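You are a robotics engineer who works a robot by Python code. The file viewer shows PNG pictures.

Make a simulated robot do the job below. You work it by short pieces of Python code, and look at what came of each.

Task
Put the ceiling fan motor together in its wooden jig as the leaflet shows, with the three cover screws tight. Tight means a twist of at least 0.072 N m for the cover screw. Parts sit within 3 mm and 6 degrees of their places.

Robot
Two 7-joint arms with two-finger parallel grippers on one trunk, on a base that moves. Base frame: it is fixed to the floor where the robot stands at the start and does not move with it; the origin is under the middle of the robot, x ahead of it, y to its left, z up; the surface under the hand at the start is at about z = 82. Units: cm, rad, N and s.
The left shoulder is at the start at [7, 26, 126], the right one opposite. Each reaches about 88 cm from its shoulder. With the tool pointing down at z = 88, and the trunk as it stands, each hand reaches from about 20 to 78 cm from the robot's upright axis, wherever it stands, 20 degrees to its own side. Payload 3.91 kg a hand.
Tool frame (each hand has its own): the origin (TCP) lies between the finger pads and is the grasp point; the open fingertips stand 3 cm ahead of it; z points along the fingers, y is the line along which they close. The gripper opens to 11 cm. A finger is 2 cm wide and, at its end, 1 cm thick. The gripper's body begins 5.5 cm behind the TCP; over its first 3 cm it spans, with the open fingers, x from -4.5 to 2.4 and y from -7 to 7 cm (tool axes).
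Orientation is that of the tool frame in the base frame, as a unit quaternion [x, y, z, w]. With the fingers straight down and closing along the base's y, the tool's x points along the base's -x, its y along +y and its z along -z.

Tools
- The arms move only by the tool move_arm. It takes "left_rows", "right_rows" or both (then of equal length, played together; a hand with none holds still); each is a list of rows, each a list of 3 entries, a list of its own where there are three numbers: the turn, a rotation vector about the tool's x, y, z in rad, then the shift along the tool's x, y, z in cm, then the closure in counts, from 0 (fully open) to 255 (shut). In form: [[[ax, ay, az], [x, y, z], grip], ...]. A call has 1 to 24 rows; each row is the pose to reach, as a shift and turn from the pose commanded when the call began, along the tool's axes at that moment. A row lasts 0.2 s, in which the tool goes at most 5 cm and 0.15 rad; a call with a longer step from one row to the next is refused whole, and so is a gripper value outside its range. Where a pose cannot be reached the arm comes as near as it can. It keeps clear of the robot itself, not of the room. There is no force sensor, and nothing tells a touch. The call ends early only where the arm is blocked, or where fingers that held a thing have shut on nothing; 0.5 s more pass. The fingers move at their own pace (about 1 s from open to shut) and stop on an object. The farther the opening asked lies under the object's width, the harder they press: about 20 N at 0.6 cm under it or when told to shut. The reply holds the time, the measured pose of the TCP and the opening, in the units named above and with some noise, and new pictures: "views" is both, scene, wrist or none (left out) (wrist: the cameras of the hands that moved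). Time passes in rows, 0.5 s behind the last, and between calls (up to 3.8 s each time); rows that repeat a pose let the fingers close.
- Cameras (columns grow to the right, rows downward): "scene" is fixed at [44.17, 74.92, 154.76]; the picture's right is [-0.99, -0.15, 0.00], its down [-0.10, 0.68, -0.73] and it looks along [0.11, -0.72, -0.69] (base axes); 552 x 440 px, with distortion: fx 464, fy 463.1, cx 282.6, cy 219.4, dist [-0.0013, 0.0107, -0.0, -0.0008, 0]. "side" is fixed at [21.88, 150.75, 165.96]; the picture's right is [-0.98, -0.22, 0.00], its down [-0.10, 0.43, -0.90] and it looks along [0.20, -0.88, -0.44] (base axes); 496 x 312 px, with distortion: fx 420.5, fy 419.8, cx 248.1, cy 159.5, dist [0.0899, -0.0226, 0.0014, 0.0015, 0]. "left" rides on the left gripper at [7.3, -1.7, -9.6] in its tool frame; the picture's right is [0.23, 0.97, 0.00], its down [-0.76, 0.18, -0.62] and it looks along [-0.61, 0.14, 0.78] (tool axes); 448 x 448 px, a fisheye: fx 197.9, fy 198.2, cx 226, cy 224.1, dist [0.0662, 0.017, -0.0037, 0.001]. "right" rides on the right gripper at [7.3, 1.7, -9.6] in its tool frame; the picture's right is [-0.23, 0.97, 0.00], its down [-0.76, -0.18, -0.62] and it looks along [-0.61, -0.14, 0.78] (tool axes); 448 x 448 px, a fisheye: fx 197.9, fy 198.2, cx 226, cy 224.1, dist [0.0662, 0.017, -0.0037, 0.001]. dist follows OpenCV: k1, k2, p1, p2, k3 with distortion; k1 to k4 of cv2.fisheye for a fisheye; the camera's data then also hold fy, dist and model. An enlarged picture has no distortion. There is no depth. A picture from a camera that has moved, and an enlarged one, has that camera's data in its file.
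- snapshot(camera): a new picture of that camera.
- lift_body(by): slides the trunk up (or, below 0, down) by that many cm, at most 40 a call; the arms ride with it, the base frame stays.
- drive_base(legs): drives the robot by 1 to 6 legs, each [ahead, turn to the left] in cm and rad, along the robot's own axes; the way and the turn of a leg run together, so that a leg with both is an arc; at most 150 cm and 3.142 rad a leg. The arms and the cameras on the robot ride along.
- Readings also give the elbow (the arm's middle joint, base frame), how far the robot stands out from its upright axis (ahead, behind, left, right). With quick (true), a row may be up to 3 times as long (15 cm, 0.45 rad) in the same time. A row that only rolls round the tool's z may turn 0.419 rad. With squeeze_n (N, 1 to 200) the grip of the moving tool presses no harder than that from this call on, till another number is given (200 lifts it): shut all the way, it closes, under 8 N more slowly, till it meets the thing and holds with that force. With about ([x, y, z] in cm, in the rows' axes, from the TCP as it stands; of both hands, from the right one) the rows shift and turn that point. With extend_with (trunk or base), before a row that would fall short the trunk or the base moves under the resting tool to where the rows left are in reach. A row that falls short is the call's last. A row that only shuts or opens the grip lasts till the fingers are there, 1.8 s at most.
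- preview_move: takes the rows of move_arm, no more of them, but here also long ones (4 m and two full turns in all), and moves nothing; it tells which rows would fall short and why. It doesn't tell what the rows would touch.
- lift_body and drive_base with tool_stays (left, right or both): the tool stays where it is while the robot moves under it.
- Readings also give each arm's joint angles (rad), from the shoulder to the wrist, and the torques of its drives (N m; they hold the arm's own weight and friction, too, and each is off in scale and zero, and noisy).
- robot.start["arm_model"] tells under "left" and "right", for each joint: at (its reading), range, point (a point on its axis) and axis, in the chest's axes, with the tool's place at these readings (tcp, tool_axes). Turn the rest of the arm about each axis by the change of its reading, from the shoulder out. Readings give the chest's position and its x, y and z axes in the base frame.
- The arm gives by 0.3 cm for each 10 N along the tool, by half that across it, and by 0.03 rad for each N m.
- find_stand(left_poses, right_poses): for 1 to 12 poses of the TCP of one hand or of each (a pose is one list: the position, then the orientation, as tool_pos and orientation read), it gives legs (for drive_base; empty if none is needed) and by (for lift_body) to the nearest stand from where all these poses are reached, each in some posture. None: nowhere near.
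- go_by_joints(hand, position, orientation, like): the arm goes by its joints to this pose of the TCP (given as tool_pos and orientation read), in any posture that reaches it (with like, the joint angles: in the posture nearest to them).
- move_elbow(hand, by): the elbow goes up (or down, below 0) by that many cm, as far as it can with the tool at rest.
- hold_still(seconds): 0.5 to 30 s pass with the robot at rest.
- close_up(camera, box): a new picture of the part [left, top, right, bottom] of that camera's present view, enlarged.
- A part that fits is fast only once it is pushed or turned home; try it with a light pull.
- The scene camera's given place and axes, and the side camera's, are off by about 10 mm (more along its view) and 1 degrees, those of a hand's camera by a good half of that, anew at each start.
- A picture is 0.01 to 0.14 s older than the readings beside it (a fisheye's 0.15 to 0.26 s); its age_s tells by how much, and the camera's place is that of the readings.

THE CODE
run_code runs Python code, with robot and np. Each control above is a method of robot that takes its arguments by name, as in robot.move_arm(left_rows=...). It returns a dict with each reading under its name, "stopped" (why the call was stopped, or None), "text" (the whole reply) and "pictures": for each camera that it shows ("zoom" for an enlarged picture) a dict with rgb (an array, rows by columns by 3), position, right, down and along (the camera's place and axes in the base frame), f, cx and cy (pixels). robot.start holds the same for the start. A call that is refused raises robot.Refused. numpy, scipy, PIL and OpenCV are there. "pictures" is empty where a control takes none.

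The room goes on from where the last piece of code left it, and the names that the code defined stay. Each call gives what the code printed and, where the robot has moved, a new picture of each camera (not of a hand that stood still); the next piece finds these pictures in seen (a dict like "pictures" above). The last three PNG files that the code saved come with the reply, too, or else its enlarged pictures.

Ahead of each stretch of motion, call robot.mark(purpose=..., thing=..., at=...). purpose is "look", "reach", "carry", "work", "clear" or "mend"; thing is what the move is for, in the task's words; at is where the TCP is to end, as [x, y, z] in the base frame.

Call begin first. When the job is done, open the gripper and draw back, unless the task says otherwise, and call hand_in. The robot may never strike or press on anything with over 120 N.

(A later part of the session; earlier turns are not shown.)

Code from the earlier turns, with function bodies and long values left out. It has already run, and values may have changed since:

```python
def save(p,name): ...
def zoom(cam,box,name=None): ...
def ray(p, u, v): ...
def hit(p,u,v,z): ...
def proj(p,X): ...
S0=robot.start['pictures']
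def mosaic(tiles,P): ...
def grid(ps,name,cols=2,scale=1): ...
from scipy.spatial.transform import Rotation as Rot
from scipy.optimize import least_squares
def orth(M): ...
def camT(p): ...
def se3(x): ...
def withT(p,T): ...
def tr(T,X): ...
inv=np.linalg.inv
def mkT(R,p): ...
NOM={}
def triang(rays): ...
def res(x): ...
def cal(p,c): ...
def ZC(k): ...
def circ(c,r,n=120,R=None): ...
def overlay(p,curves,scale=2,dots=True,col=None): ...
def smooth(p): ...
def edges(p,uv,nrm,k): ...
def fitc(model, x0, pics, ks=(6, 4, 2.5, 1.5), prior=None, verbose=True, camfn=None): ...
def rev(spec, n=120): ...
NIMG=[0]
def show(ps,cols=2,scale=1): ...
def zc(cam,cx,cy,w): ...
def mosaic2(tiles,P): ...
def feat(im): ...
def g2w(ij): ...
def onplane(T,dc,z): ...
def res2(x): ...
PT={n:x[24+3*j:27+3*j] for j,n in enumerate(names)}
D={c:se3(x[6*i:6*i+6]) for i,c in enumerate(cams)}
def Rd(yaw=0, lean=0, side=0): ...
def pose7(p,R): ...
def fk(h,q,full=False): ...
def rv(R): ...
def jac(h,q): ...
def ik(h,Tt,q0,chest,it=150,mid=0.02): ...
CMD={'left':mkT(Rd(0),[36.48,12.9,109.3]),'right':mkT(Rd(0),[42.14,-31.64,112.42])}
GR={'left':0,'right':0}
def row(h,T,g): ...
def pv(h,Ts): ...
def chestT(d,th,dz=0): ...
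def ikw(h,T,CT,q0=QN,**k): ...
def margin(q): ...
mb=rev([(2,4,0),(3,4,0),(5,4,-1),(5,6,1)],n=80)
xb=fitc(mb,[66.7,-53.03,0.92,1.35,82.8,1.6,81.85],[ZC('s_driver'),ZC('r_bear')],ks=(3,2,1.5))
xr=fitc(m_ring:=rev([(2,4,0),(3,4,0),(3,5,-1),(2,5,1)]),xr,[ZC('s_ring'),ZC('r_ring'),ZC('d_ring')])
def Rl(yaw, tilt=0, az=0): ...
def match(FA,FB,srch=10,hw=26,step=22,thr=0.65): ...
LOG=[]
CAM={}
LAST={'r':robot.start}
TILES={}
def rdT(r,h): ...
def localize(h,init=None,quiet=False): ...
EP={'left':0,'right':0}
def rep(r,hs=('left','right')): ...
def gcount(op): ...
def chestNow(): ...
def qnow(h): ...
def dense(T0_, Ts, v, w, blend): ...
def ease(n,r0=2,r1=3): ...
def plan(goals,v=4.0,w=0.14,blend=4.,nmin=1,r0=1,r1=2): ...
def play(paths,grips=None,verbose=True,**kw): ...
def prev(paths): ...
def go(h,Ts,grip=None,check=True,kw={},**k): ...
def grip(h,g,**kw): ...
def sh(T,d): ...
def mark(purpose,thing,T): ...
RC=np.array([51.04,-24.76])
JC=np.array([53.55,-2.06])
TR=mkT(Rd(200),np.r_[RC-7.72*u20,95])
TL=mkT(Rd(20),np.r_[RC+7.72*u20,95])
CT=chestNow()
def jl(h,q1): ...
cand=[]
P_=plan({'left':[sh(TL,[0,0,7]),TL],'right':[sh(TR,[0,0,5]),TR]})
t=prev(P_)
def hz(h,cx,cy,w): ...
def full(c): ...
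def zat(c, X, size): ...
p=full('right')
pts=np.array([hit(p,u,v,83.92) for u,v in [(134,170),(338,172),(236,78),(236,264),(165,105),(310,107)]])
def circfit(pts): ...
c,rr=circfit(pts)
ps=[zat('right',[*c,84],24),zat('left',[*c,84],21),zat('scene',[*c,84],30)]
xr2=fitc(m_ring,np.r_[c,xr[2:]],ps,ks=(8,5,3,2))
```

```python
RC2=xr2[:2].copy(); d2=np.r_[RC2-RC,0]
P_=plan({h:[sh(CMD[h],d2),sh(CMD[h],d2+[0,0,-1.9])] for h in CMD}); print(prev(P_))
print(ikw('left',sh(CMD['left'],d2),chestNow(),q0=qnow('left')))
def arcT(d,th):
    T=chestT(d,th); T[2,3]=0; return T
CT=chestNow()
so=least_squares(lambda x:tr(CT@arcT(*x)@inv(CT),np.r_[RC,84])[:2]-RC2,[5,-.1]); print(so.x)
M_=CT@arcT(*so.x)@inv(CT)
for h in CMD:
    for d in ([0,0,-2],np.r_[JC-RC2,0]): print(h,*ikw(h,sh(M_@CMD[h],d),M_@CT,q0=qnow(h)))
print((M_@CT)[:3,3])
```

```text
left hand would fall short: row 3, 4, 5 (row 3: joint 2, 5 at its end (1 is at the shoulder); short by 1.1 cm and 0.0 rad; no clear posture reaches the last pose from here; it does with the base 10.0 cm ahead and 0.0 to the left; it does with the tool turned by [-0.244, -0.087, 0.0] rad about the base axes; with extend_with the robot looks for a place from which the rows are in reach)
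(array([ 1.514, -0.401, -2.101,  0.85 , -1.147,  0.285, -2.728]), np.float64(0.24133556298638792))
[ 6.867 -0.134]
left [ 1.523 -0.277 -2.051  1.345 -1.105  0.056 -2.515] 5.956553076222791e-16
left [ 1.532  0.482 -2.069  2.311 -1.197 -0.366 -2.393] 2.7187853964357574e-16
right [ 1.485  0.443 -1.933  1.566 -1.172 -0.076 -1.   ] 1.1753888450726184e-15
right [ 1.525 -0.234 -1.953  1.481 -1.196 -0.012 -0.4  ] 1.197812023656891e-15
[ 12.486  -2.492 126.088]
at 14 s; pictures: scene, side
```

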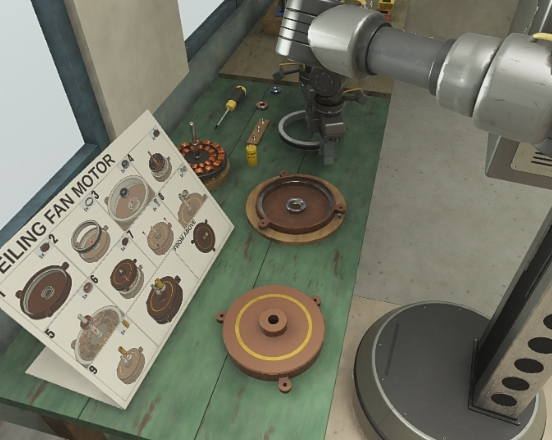

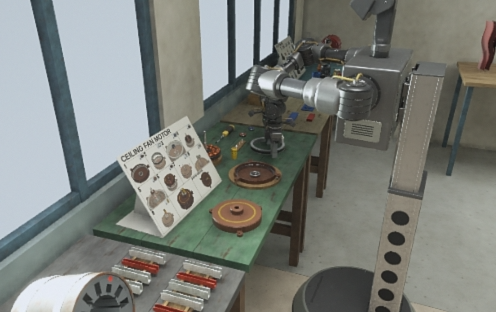

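```python
mark('mend','rotor ring',(M_@CMD['right']))
def after_drive(r,CT0):
    # carry the commanded poses along with the chest, then blend with the readings
    LAST['r']=r; M=chestNow()@inv(CT0)
    for h in CMD:
        T=M@CMD[h]; T[2,3]=CMD[h][2,3]
        a=rv(M[:3,:3])[2]; T[:3,:3]=Rot.from_euler('z',a).as_matrix()@CMD[h][:3,:3]
        CMD[h]=T; EP[h]+=1
    rep(r)
r=robot.drive_base(legs=[[6.87,-0.134]]); after_drive(r,CT)
TV={h:localize(h) for h in CMD}
ps=[zat('right',[*RC2,84],20),zat('left',[*RC2,84],20),zat('scene',[*RC2,84],30)]
xr2=fitc(m_ring,xr2,ps,ks=(8,5,3,2))
for h in CMD: print(h,tr(inv(TV[h]),[*xr2[:2],84.03]))
show([overlay(p,[q[0] for q in m_ring(xr2)],scale=1.4) for p in ps[:2]])
```

```text
t 15.8 stopped None chest [12.48, -2.3, 126.1]
  left [ 52.58 -24.58  88.22] err [0.093 0.059 0.22 ] [-0.     0.002  0.001] open 3.01 q [1.574, -0.272, -2.033, 1.384, -1.114, 0.089, -2.484] tq [21.06, 1.21, 6.76, 1.24, 0.0, -0.08, 0.16]
  right [ 55.67 -39.74  88.05] err [-0.142 -0.024  0.05 ] [ 0.    -0.004 -0.005] open 3.06 q [1.599, 0.428, -2.066, 1.63, -1.084, -0.003, -0.923] tq [24.66, -0.44, 7.2, -0.77, 0.01, -0.12, 0.07]
left n 81 res 0.41 sd 0.007 tool [ 52.836 -25.037  87.821] -cmd [ 0.35  -0.398 -0.179] [0.003 0.006 0.001] -rd [ 0.256 -0.457 -0.399] -rcam [ 0.549 -0.372 -0.292]
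right n 150 res 0.57 sd 0.012 tool [ 56.164 -40.049  87.769] -cmd [ 0.352 -0.333 -0.231] [ 0.003  0.003 -0.003] -rd [ 0.494 -0.309 -0.281] -rcam [ 0.668 -0.411 -0.568]
n 844 med 0.25 [ 54.035 -32.405   8.341   7.135  83.931  81.937]
left [ 0.403 -7.469  3.762]
right [-0.449 -7.908  3.769]
v006.png
at 16 s; pictures: scene, right, left, side, v006.png
```

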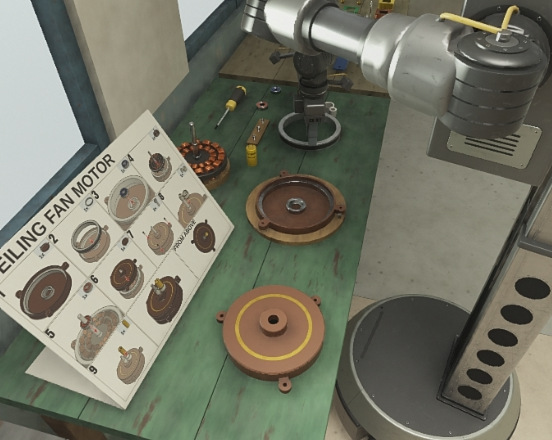

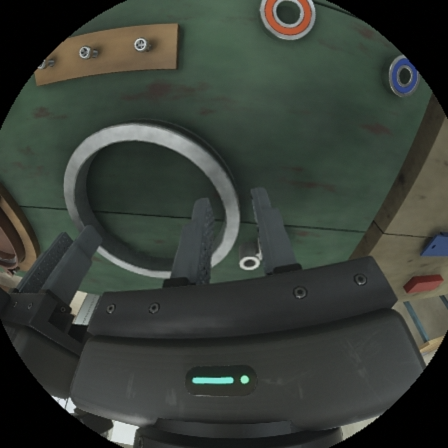

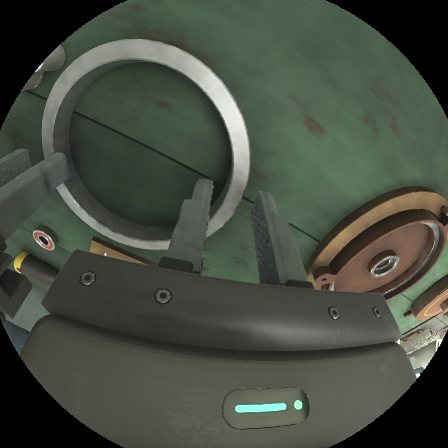

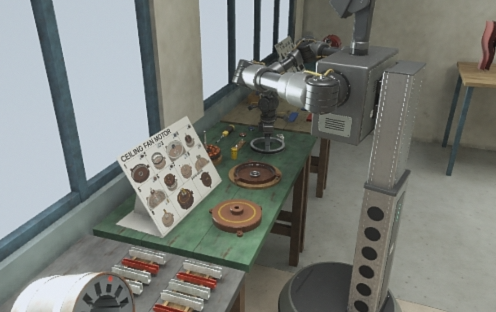

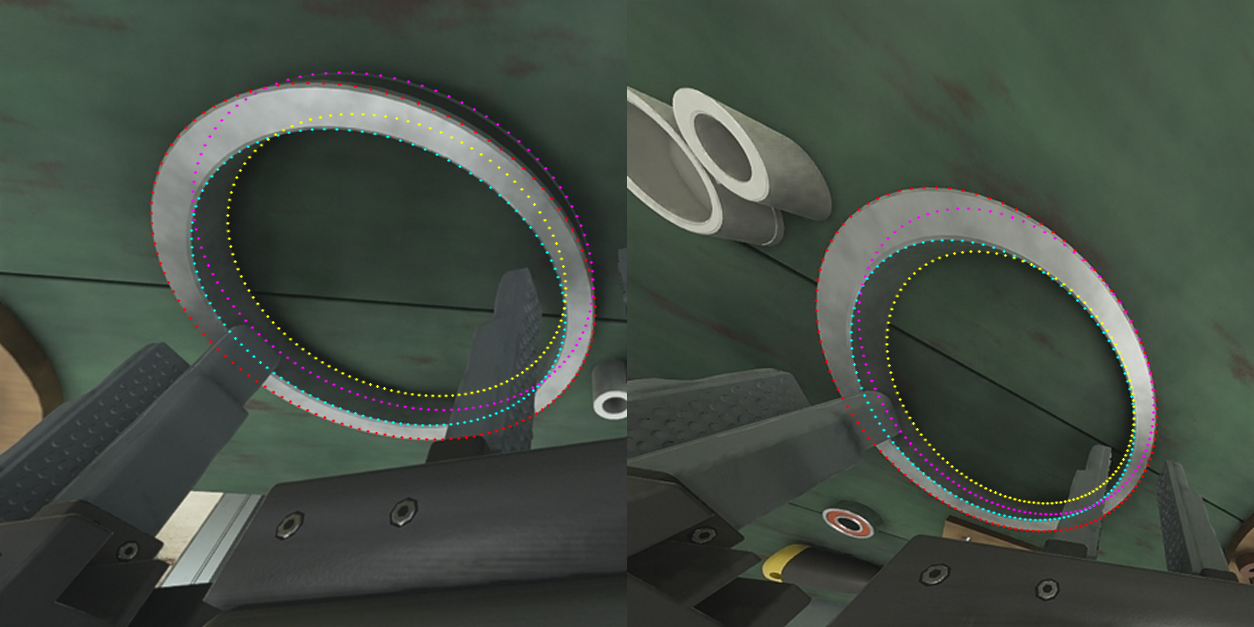

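```python
TV={h:localize(h) for h in CMD}
for h in CMD: print(h,tr(inv(TV[h]),[*xr2[:2],84.03]))
def fingers(T,op):
    out=[]
    for s in (-1,1):
        y=s*op/2; K=np.array([[1,y,-4],[1,y,3],[-1,y,3],[-1,y,-4]],float)
        out.append(tr(T,np.vstack([np.linspace(a,b,20) for a,b in zip(K[:-1],K[1:])])))
    return out
cv=fingers(TV['left'],3.0)+fingers(TV['right'],3.0)
show([overlay(zat(a,tr(TV[b],[0,0,2]),7),cv,scale=1.5) for a,b in (('right','right'),('right','left'),('left','left'),('left','right'),('scene','left'),('side','left'))],cols=3)
```

```text
left n 82 res 0.48 sd 0.007 tool [ 52.836 -25.039  87.824] -cmd [ 0.349 -0.4   -0.176] [0.003 0.006 0.001] -rd [ 0.256 -0.459 -0.396] -rcam [ 0.548 -0.373 -0.289]
right n 154 res 0.59 sd 0.013 tool [ 56.167 -40.053  87.771] -cmd [ 0.356 -0.336 -0.229] [ 0.003  0.004 -0.003] -rd [ 0.497 -0.313 -0.279] -rcam [ 0.675 -0.418 -0.57 ]
left [ 0.402 -7.467  3.764]
right [-0.451 -7.91   3.775]
v007.png
at 16 s; pictures: none, as the robot has not moved
```

View /workdir/runs/start0/v007.png

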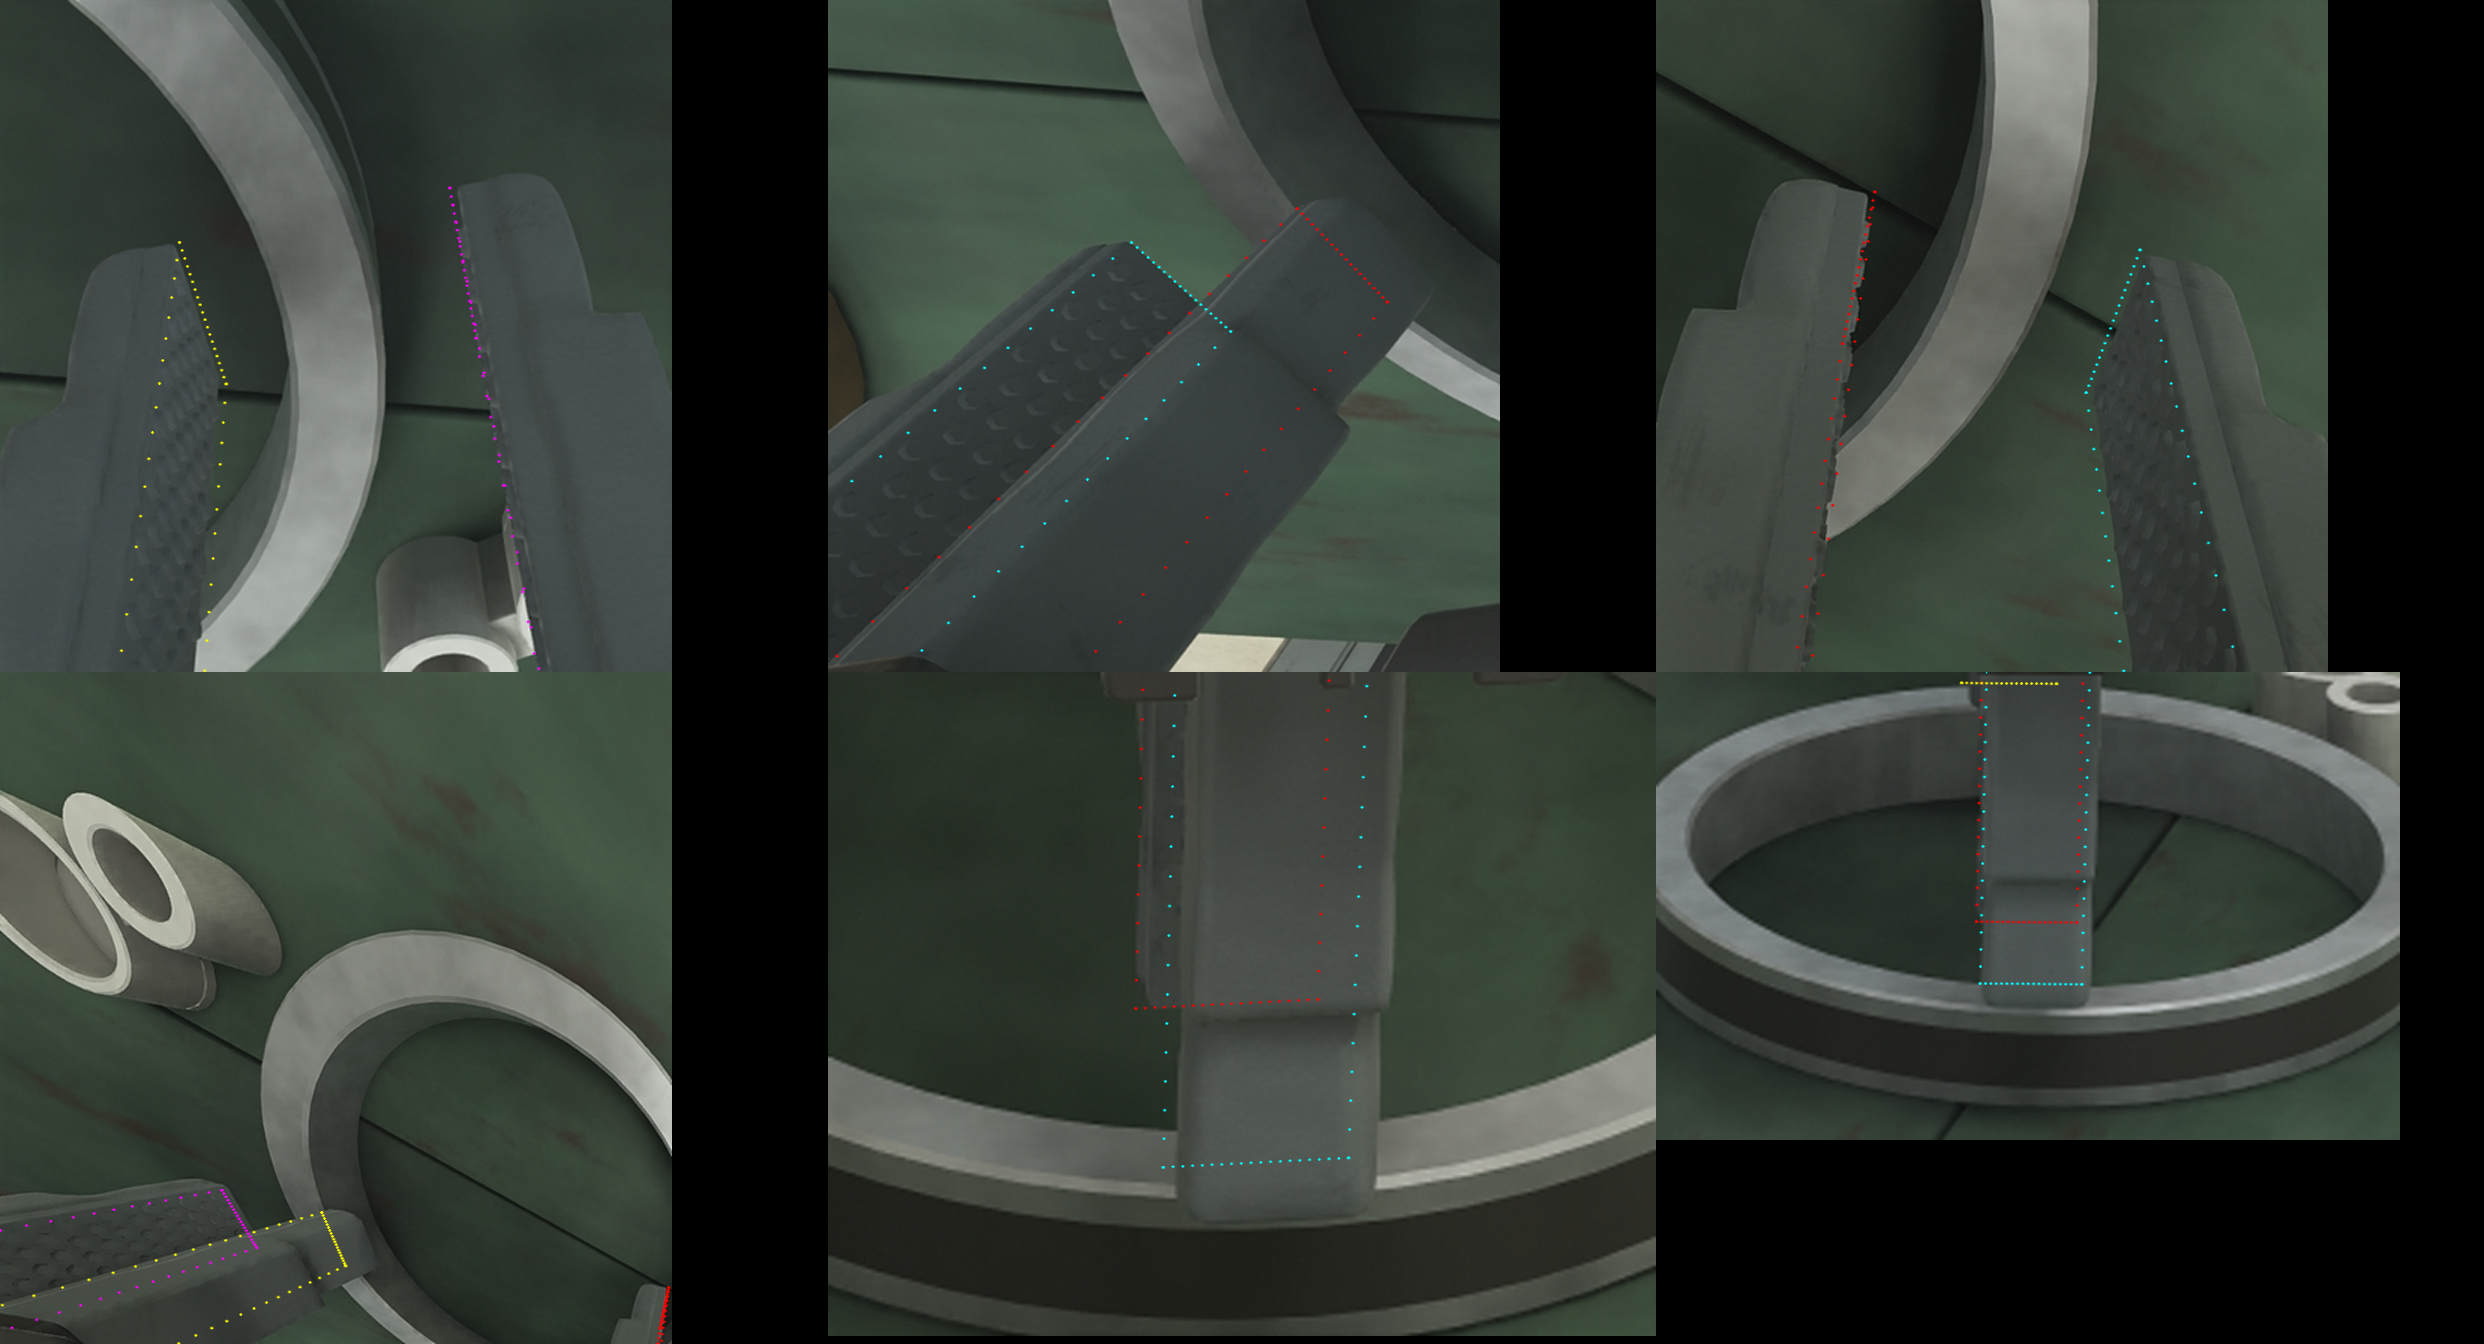

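```python
OFF={h:np.eye(4) for h in CMD}
def sync(h,T=None):
    T=localize(h) if T is None else T
    CMD[h]=T.copy(); OFF[h]=T@inv(rdT(LAST['r'],h)); return T
def rep(r,hs=('left','right')):
    LAST['r']=r
    print('t',r['clock'],'stopped',r['stopped'],'chest',r['chest position'])
    for h in hs:
        T=OFF[h]@rdT(r,h); print(' ',h,T[:3,3],'err',T[:3,3]-CMD[h][:3,3],rv(T[:3,:3]@CMD[h][:3,:3].T),'open',r[h+'_opening'],'q',r[h+'_joint angles'],'tq',r[h+'_joint torques'])
    known=('clock','left_','right_','trunk','robot x','stands','chest','left joints allow','right joints allow')
    for l in r['text'].split('\n'):
        if not l.startswith(known): print('  >>',l)
_loc=localize
def localize(h,quiet=False): return _loc(h,init=OFF[h]@rdT(LAST['r'],h)@NOM[h]@D[h],quiet=quiet)
def show(ps,cols=2,scale=1):
    NIMG[0]+=1; n='v%03d.png'%NIMG[0]; cols=min(cols,len(ps))
    ims=[p['rgb'] if isinstance(p,dict) else p for p in ps]
    w=max(i.shape[1] for i in ims)*cols; h=max(i.shape[0] for i in ims)*((len(ims)+cols-1)//cols)
    grid(ims,n,cols=cols,scale=min(scale,1900/w,1900/h))
for h in CMD: sync(h,TV[h])
RC2=xr2[:2].copy(); ph=12.4; uu_=np.array([-np.sin(np.radians(ph)),np.cos(np.radians(ph))])
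GL=mkT(Rd(ph),np.r_[RC2+7.70*uu_,86.08]); GRt=mkT(Rd(ph+180),np.r_[RC2-7.70*uu_,86.08])
mark('reach','rotor ring',GRt)
P_=plan({'left':[GL],'right':[GRt]},v=1.2)
n=len(P_['left'])
play({h:P_[h]+[P_[h][-1]] for h in P_},{h:[GR[h]]*n+[255] for h in P_})
TV={h:localize(h) for h in CMD}
ps=[zat('right',[*RC2,84],20),zat('left',[*RC2,84],20),zat('scene',[*RC2,84],24)]
xr3=fitc(m_ring,xr2,ps,ks=(8,5,3,2))
for h in CMD: print(h,tr(inv(TV[h]),[*xr3[:2],84.03]))
show([zat(a,tr(TV[a],[0,0,2]),6) for a in CMD])
```

```text
t 17.7 stopped None chest [12.53, -2.35, 125.97]
  left [ 52.438 -25.122  85.965] err [ 0.056 -0.238 -0.115] [0.005 0.006 0.003] open 1.2 q [1.539, -0.279, -2.056, 1.372, -1.096, 0.063, -2.484] tq [20.41, 0.89, 6.71, 1.42, 0.0, 0.0, 0.09]
  right [ 55.855 -40.098  86.093] err [ 0.166 -0.173  0.013] [ 0.001  0.005 -0.003] open 1.17 q [1.566, 0.426, -2.073, 1.621, -1.065, -0.033, -0.929] tq [24.1, -0.57, 7.3, 0.0, 0.18, 0.12, 0.01]
left n 61 res 0.36 sd 0.011 tool [ 52.066 -24.668  86.279] -cmd [-0.315  0.217  0.199] [0.001 0.001 0.003] -rd [-0.124  0.002 -0.081] -rcam [-0.045  0.027 -0.014]
right n 138 res 0.48 sd 0.009 tool [ 55.405 -39.726  86.408] -cmd [-0.284  0.199  0.328] [-0.001 -0.003 -0.003] -rd [0.035 0.064 0.038] -rcam [ 0.295 -0.062  0.036]
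n 845 med 0.25 [ 53.961 -32.122   8.338   7.131  83.931  81.931]
left [-0.229 -7.691  2.241]
right [ 0.196 -7.74   2.367]
at 18 s; pictures: scene, right, left, side, v008.png
```

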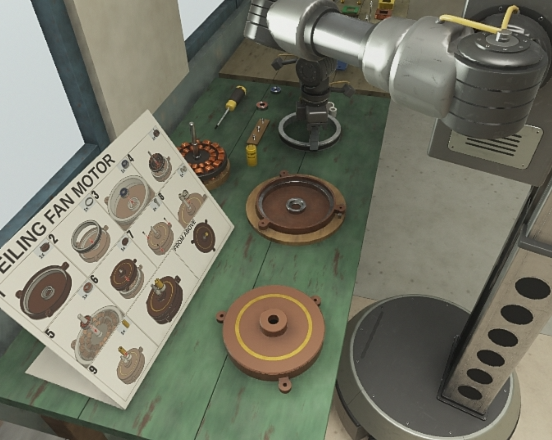

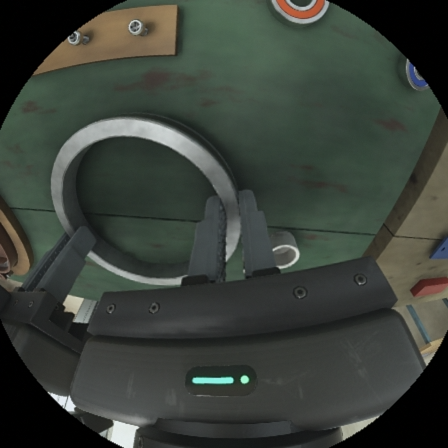

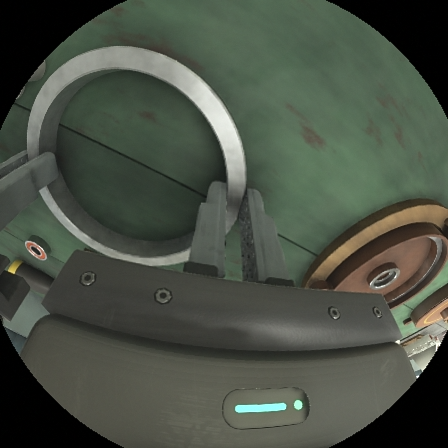

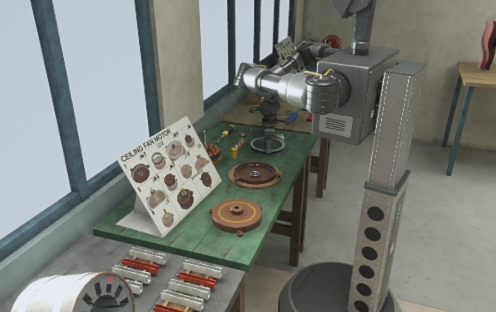

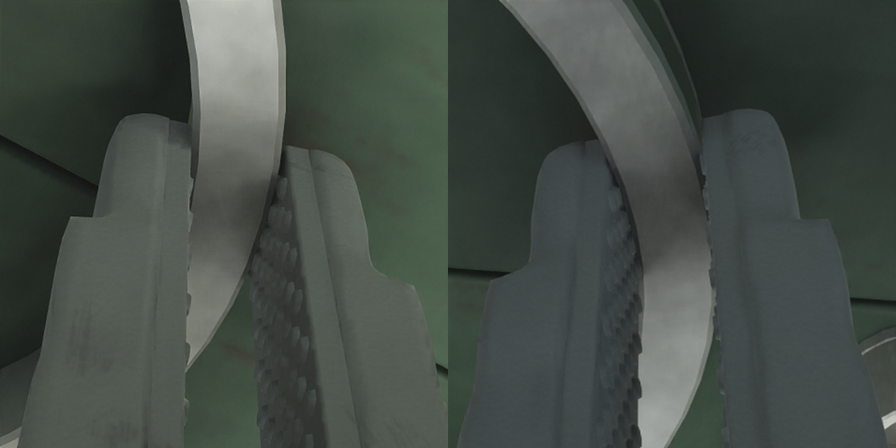

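```python
for L_,G_ in ((LOG[-4],GL),(LOG[-3],GRt)):
    h=L_['h']; CMD[h]=L_['cmd']@inv(L_['cam']@inv(NOM[h]@D[h]))@G_; OFF[h]=np.eye(4); print(h,CMD[h][:3,3],TV[h][:3,3])
for L_ in LOG[-6:-2]+LOG[:2]: L_['bad']=True
for L_ in LOG[-2:]: L_['cmd']=CMD[L_['h']].copy()
d=np.r_[JC-xr3[:2],0]
P_=plan({h:[sh(CMD[h],[0,0,5]),sh(CMD[h],d+[0,0,5]),sh(CMD[h],d+[0,0,3.5])] for h in CMD},v=2.6,blend=2,r0=3,r1=4)
t=prev(P_); print(t,len(P_['left'])); assert t.startswith('every')
mark('carry','rotor ring',sh(CMD['right'],d+[0,0,1.7]))
play(P_)
TV={h:localize(h) for h in CMD}
def rigid(spec,n=120):
    # x=[cx,cy,cz,rx,ry]; spec: (radius, dz, side)
    def f(x):
        R=Rot.from_rotvec([x[3],x[4],0]).as_matrix()
        return [(circ(x[:3]+R[:,2]*dz,r,n,R),x[:3]+R[:,2]*dz,s) for r,dz,s in spec]
    return f
ringm=rigid([(8.338,-0.1,0),(7.132,-0.1,0),(7.132,-2.1,-1),(8.338,-2.1,1)])
ps=[zat('right',[*JC,86],20),zat('left',[*JC,86],20),zat('scene',[*JC,85],26),zat('side',[*JC,85],26)]
xh=fitc(ringm,[*JC,87.5,0,0],ps,ks=(8,5,3,2))
show([overlay(p,[q[0] for q in ringm(xh)]+[circ([*JC,84.6],8.78)],scale=1.6) for p in ps])
```

```text
left [ 52.043 -24.49   86.253] [ 52.066 -24.668  86.279]
right [ 55.339 -39.597  86.307] [ 55.405 -39.726  86.408]
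every row is in reach 18
t 21.7 stopped None chest [12.71, -2.32, 126.23]
  left [51.78  5.46 89.81] err [ 0.147 -0.113  0.057] [0.001 0.004 0.003] open 1.2 q [1.616, 0.447, -2.122, 2.36, -1.148, -0.34, -2.33] tq [17.81, 1.28, 5.48, 4.91, 0.01, 0.24, -0.13]
  right [55.01 -9.75 89.66] err [ 0.082 -0.216 -0.147] [ 0.    -0.003 -0.001] open 1.17 q [1.546, -0.218, -1.913, 1.532, -1.236, -0.019, -0.37] tq [24.16, -0.61, 8.53, -1.16, -0.1, -0.34, 0.06]
left n 142 res 0.32 sd 0.009 tool [51.665  5.35  89.917] -cmd [ 0.033 -0.222  0.164] [0.002 0.004 0.004] -rd [-0.115 -0.11   0.107] -rcam [ 0.097 -0.03   0.201]
right n 123 res 0.42 sd 0.008 tool [55.061 -9.7   89.932] -cmd [ 0.132 -0.166  0.125] [ 0.001  0.    -0.003] -rd [0.051 0.05  0.272] -rcam [ 0.183 -0.139  0.026]
n 1122 med 0.55 [53.594 -2.055 87.506  0.004  0.006]
at 22 s; pictures: scene, right, left, side, v009.png
```

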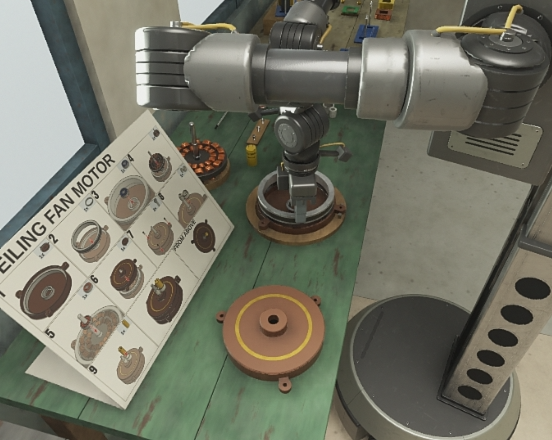

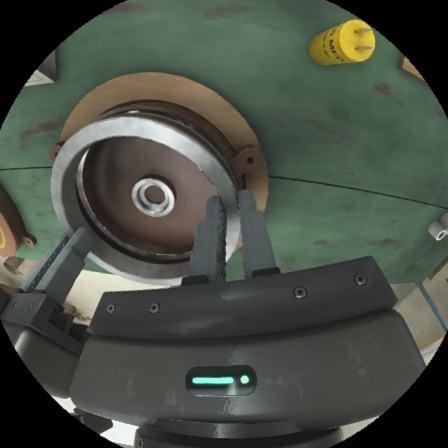

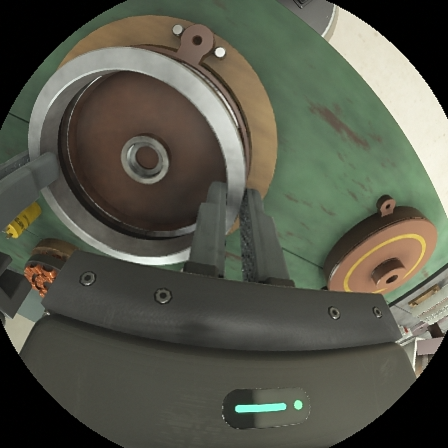

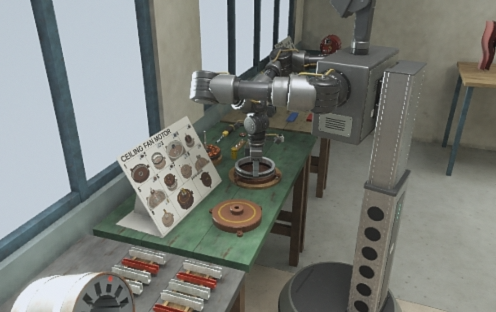

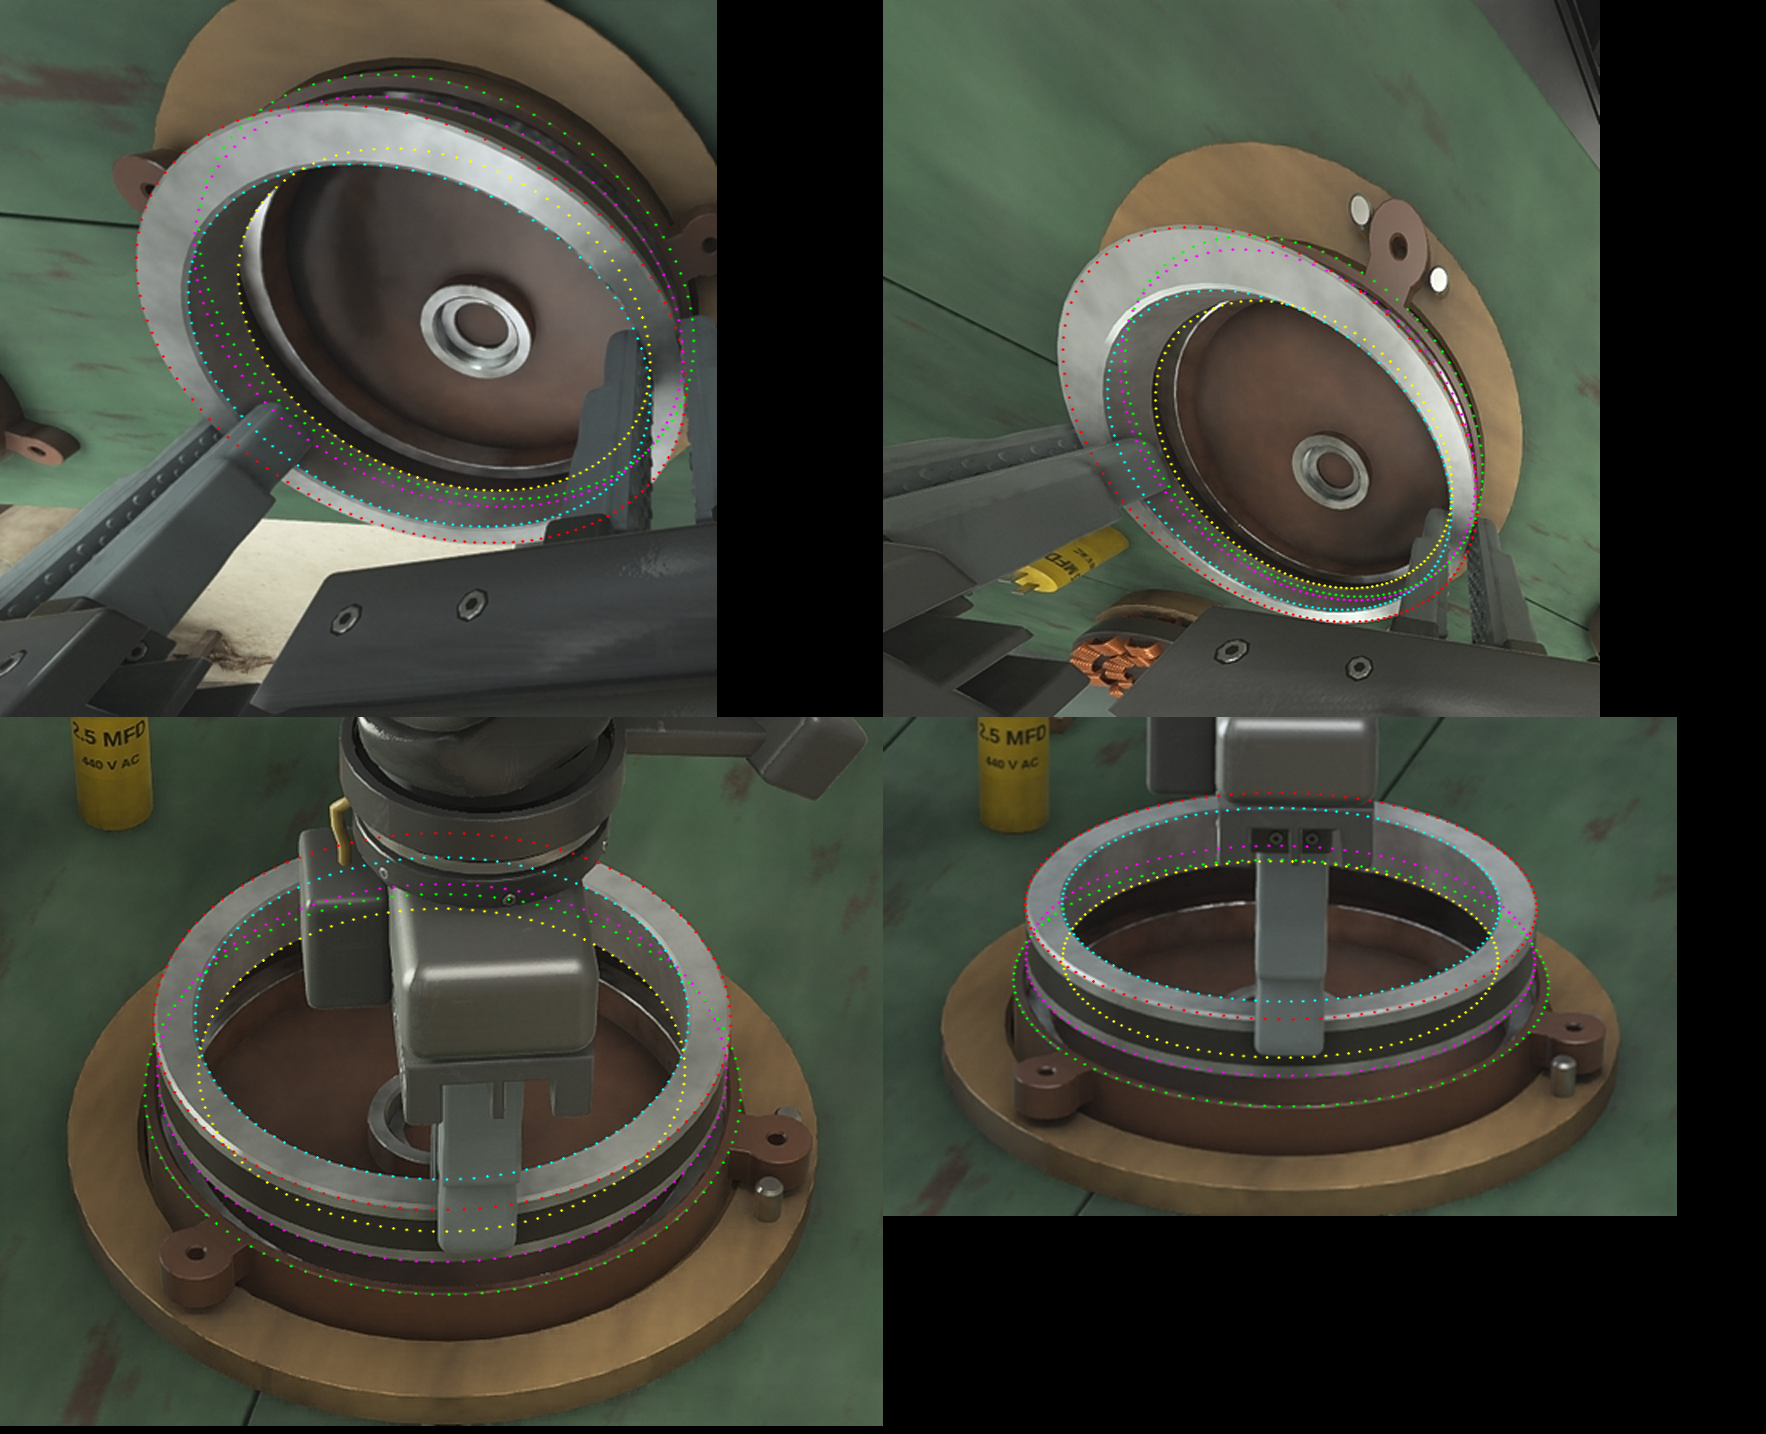

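```python
xa=fitc(ringm,xh,ps[:2],ks=(6,4,3,2)); xs_=fitc(ringm,xh,ps[2:],ks=(4,3,2))
for h in CMD: print(h,tr(inv(TV[h]),xa[:3]))
d=np.r_[JC-(xa[:2]+xh[:2])/2,85.72-xh[2]-0.12]; print(d)
assert np.linalg.norm(d[:2])<0.2
def ease(n,r0=2,r1=3):
    k=np.arange(n); sp=np.minimum(1,np.minimum((k+1)/(r0+1),(n-k-0.95)/(r1+1))); return np.cumsum(sp)
P_=plan({h:[sh(CMD[h],[d[0],d[1],-0.4]),sh(CMD[h],d)] for h in CMD},v=0.4,blend=.2,r0=1,r1=1)
play(P_)
TV={h:localize(h) for h in CMD}
ps=[zat('right',[*JC,85],20),zat('left',[*JC,85],20),zat('scene',[*JC,85],26),zat('side',[*JC,85],26)]
xh=fitc(ringm,[*JC,85.75,0,0],ps,ks=(8,5,3,2))
for h in CMD: print(h,tr(inv(TV[h]),xh[:3]))
show([overlay(p,[q[0] for q in ringm(xh)][:2],scale=1.6) for p in ps])
```

```text
n 577 med 0.26 [53.598 -2.119 87.592  0.004  0.005]
n 598 med 0.25 [53.609 -2.208 87.372  0.002  0.006]
left [-0.257 -7.708  2.336]
right [ 0.197 -7.725  2.318]
[-0.046  0.027 -1.906]
t 23.3 stopped None chest [12.61, -2.34, 126.23]
  left [51.79  5.35 88.24] err [ 0.203 -0.25   0.392] [0.003 0.002 0.003] open 1.2 q [1.571, 0.445, -2.133, 2.321, -1.141, -0.375, -2.363] tq [17.89, 1.12, 5.58, 4.28, 0.25, 0.22, -0.18]
  right [54.89 -9.61 88.06] err [ 0.007 -0.103  0.158] [-0.004 -0.005 -0.003] open 1.17 q [1.515, -0.225, -1.937, 1.504, -1.218, -0.04, -0.389] tq [20.8, -1.88, 8.03, -0.53, 0.64, -0.11, 0.02]
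left n 134 res 0.36 sd 0.009 tool [51.592  5.344 88.107] -cmd [ 0.005 -0.256  0.259] [0.004 0.002 0.004] -rd [-0.198 -0.006 -0.133] -rcam [-0.057  0.005  0.05 ]
right n 100 res 0.49 sd 0.012 tool [55.004 -9.682 88.206] -cmd [ 0.121 -0.175  0.304] [-0.002 -0.003 -0.002] -rd [ 0.114 -0.072  0.146] -rcam [ 0.153  0.003 -0.073]
n 1093 med 0.26 [53.535 -2.098 85.811  0.    -0.   ]
left [-0.263 -7.686  2.298]
right [ 0.191 -7.737  2.347]
at 23 s; pictures: scene, right, left, side, v010.png
```

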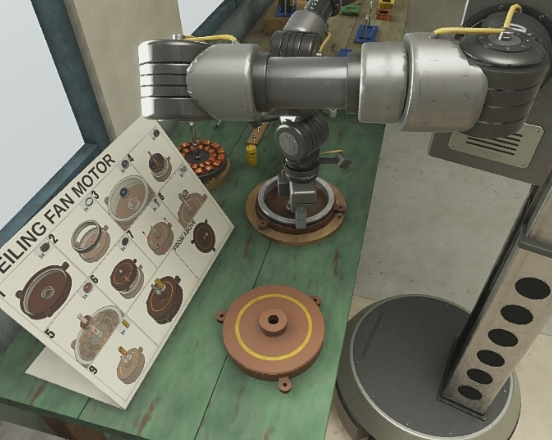

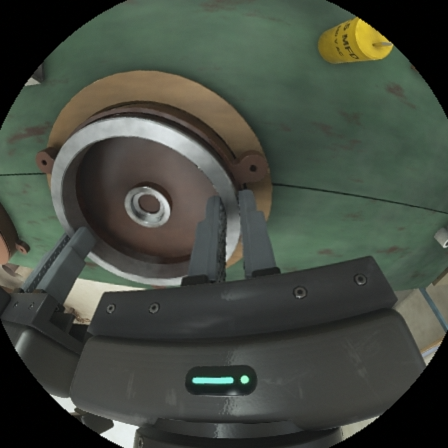

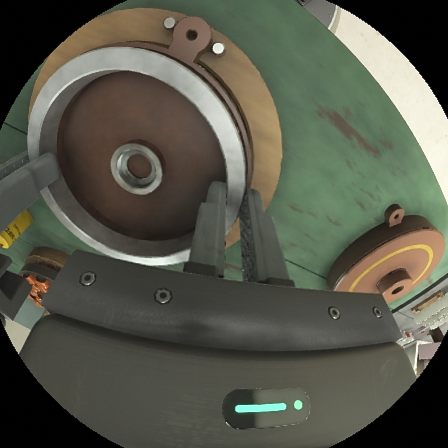

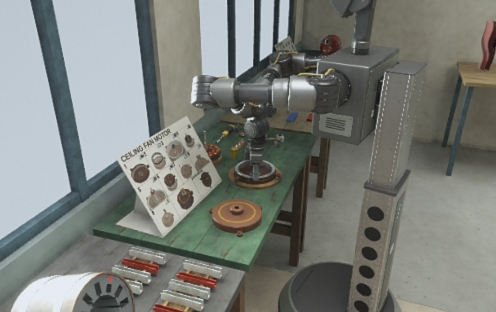

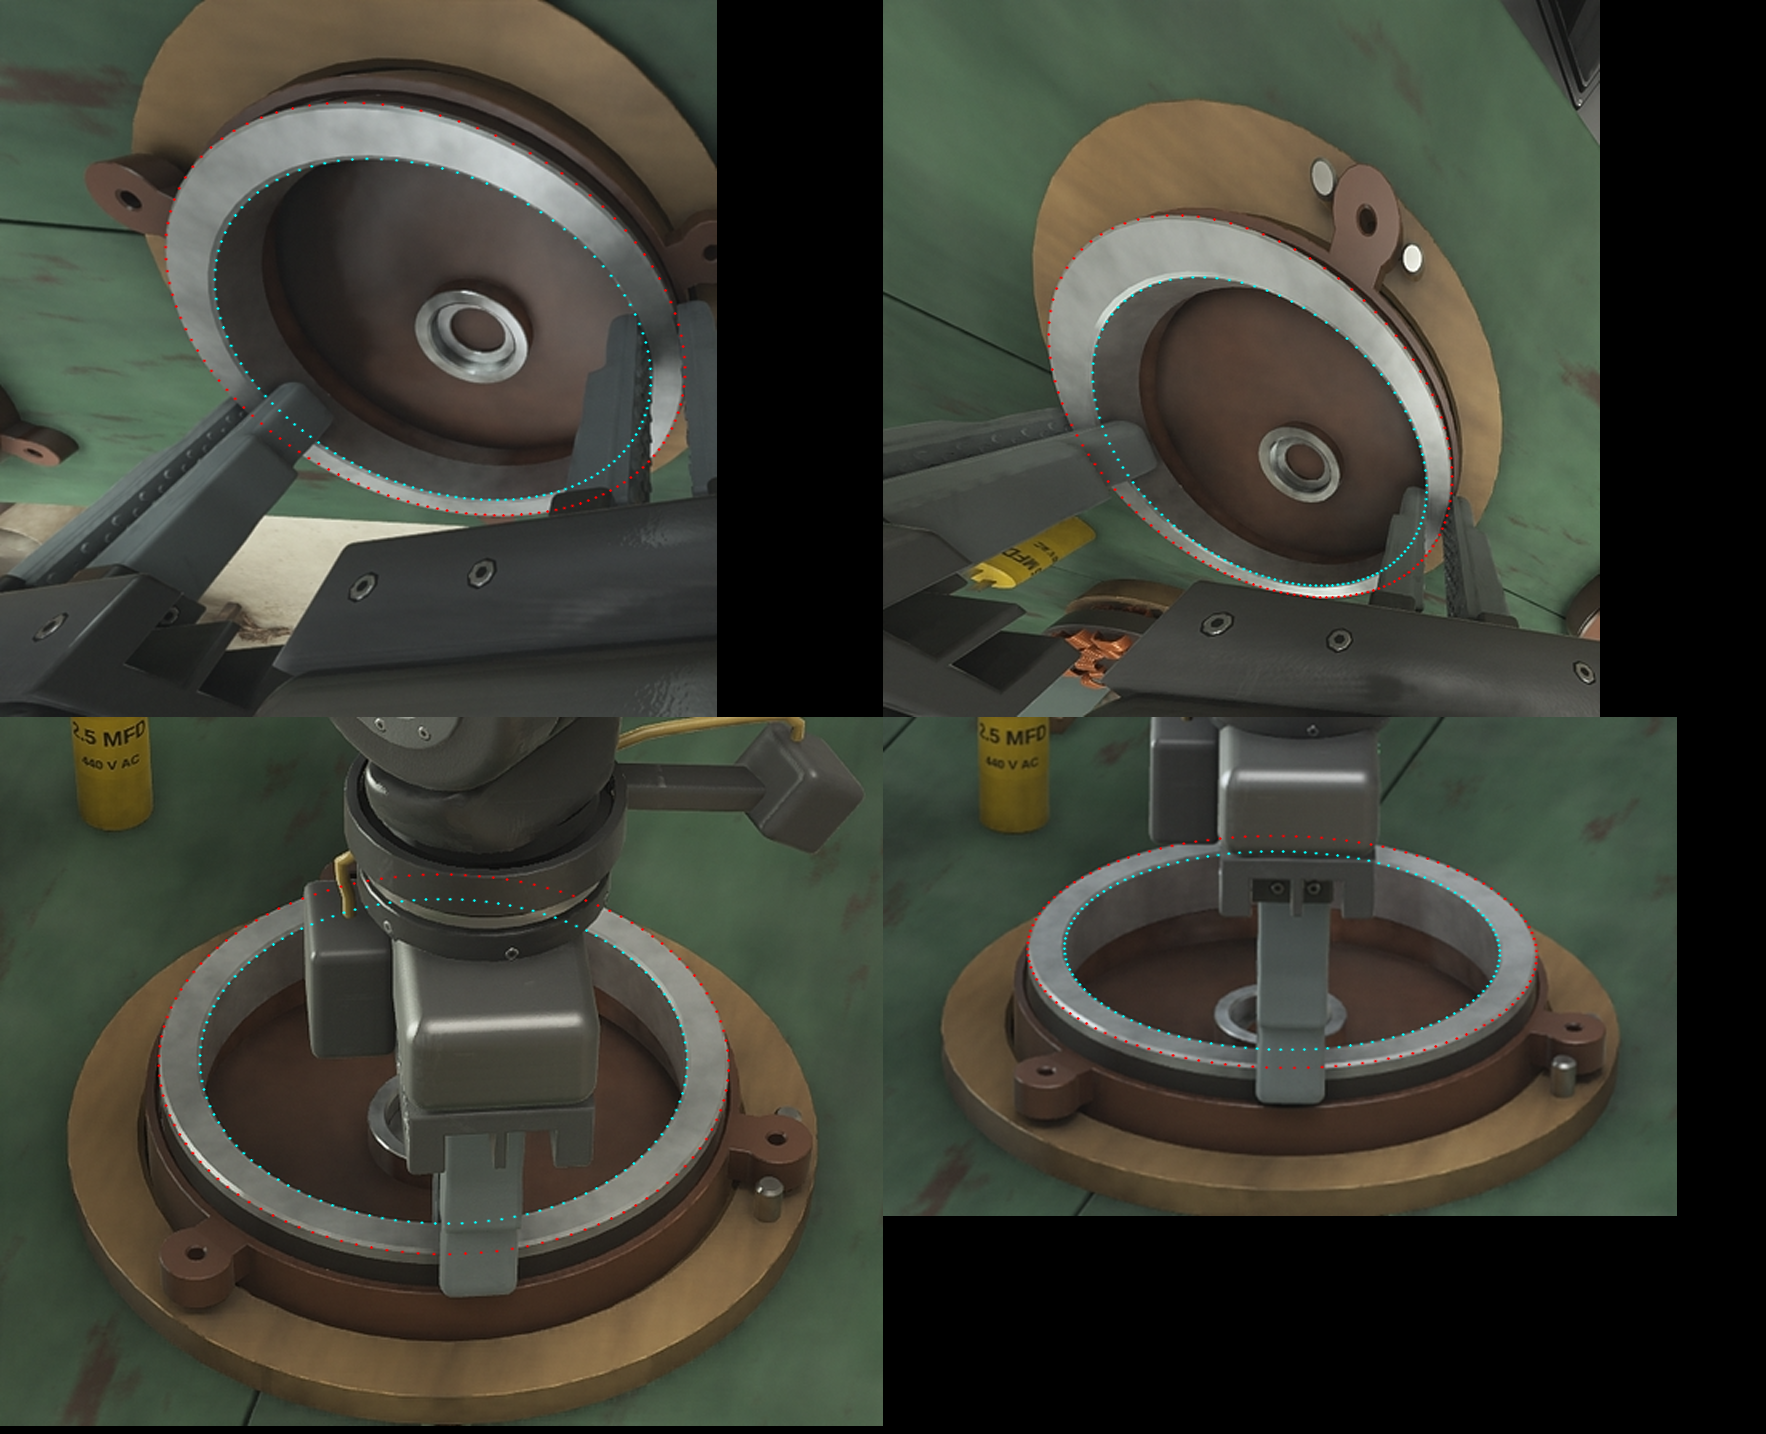

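```python
mark('work','rotor ring',sh(CMD['right'],[0,0,-.3]))
B_={h:CMD[h].copy() for h in CMD}
play({h:[sh(B_[h],[0,0,z]) for z in (-.15,-.3,-.3,0.1,0.1)] for h in CMD},{h:[255]*4+[gcount(2.6)] for h in CMD})
xh=fitc(ringm,xh,[zat('scene',[*JC,85],26),zat('side',[*JC,85],26)],ks=(5,3,2))
CT=chestNow()
PL=mkT(Rd(0),tr(CT,[36.5,22,-14])); print(PL[:3,3])
BL=np.array([66.72,-53.04]); HB=mkT(Rd(95),[*BL,87.6])
P_=plan({'left':[sh(CMD['left'],[0,0,6]),PL],'right':[sh(CMD['right'],[0,0,7]),sh(HB,[0,0,6]),HB]},v=4.5,w=0.145,blend=3)
t=prev(P_); n=len(P_['left']); print(t,n); assert t.startswith('every')
mark('reach','blue bearing',[*BL,85.2])
play(P_,{'right':[GR['right']]*3+[gcount(5.0)]*(n-3)})
TV['right']=localize('right')
ps=[zat('right',[*BL,82.5],5.5),zat('scene',[*JC,85],26)]
xb=fitc(mb,xb,ps[:1],ks=(8,5,3,2),prior=lambda x:[(x[4]-82.8)*1000])
show([overlay(ps[0],[q[0] for q in mb(xb)]),ps[1]])
```

```text
t 25.3 stopped None chest [12.64, -2.32, 126.21]
  left [51.77  5.42 88.16] err [ 0.183 -0.18   0.212] [0.003 0.004 0.003] open 2.62 q [1.569, 0.445, -2.131, 2.32, -1.143, -0.375, -2.365] tq [17.65, 1.14, 5.37, 4.14, -0.01, 0.06, 0.11]
  right [55.07 -9.66 87.92] err [ 0.187 -0.153 -0.082] [-0.003 -0.007 -0.003] open 2.6 q [1.511, -0.223, -1.939, 1.504, -1.215, -0.045, -0.389] tq [21.76, -0.67, 7.73, -0.4, -0.01, -0.04, 0.03]
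n 523 med 0.24 [53.547 -2.179 85.739 -0.001 -0.001]
[ 54.331   6.498 112.197]
every row is in reach 18
t 29.4 stopped None chest [12.6, -2.29, 126.13]
  left [ 54.37   6.33 112.34] err [ 0.039 -0.168  0.143] [ 0.    -0.     0.006] open 2.62 q [2.22, 0.604, -1.897, 2.456, -1.196, 0.38, -2.538] tq [14.83, -2.03, 5.46, -0.7, -0.02, 0.0, 0.13]
  right [ 66.75 -53.19  87.63] err [ 0.03 -0.15  0.03] [ 0.002 -0.004 -0.001] open 4.98 q [1.471, 0.208, -2.105, 0.557, -1.166, 0.405, 0.04] tq [28.71, 0.12, 3.47, -3.14, 0.01, -0.11, 0.05]
right n 148 res 0.49 sd 0.005 tool [ 66.572 -53.286  87.715] -cmd [-0.148 -0.246  0.115] [ 0.001 -0.005 -0.002] -rd [-0.178 -0.096  0.085] -rcam [-0.158 -0.344 -0.029]
n 215 med 0.15 [ 66.69  -53.006   0.817   1.335  82.8     1.568  81.726]
at 29 s; pictures: scene, right, left, side, v011.png
```

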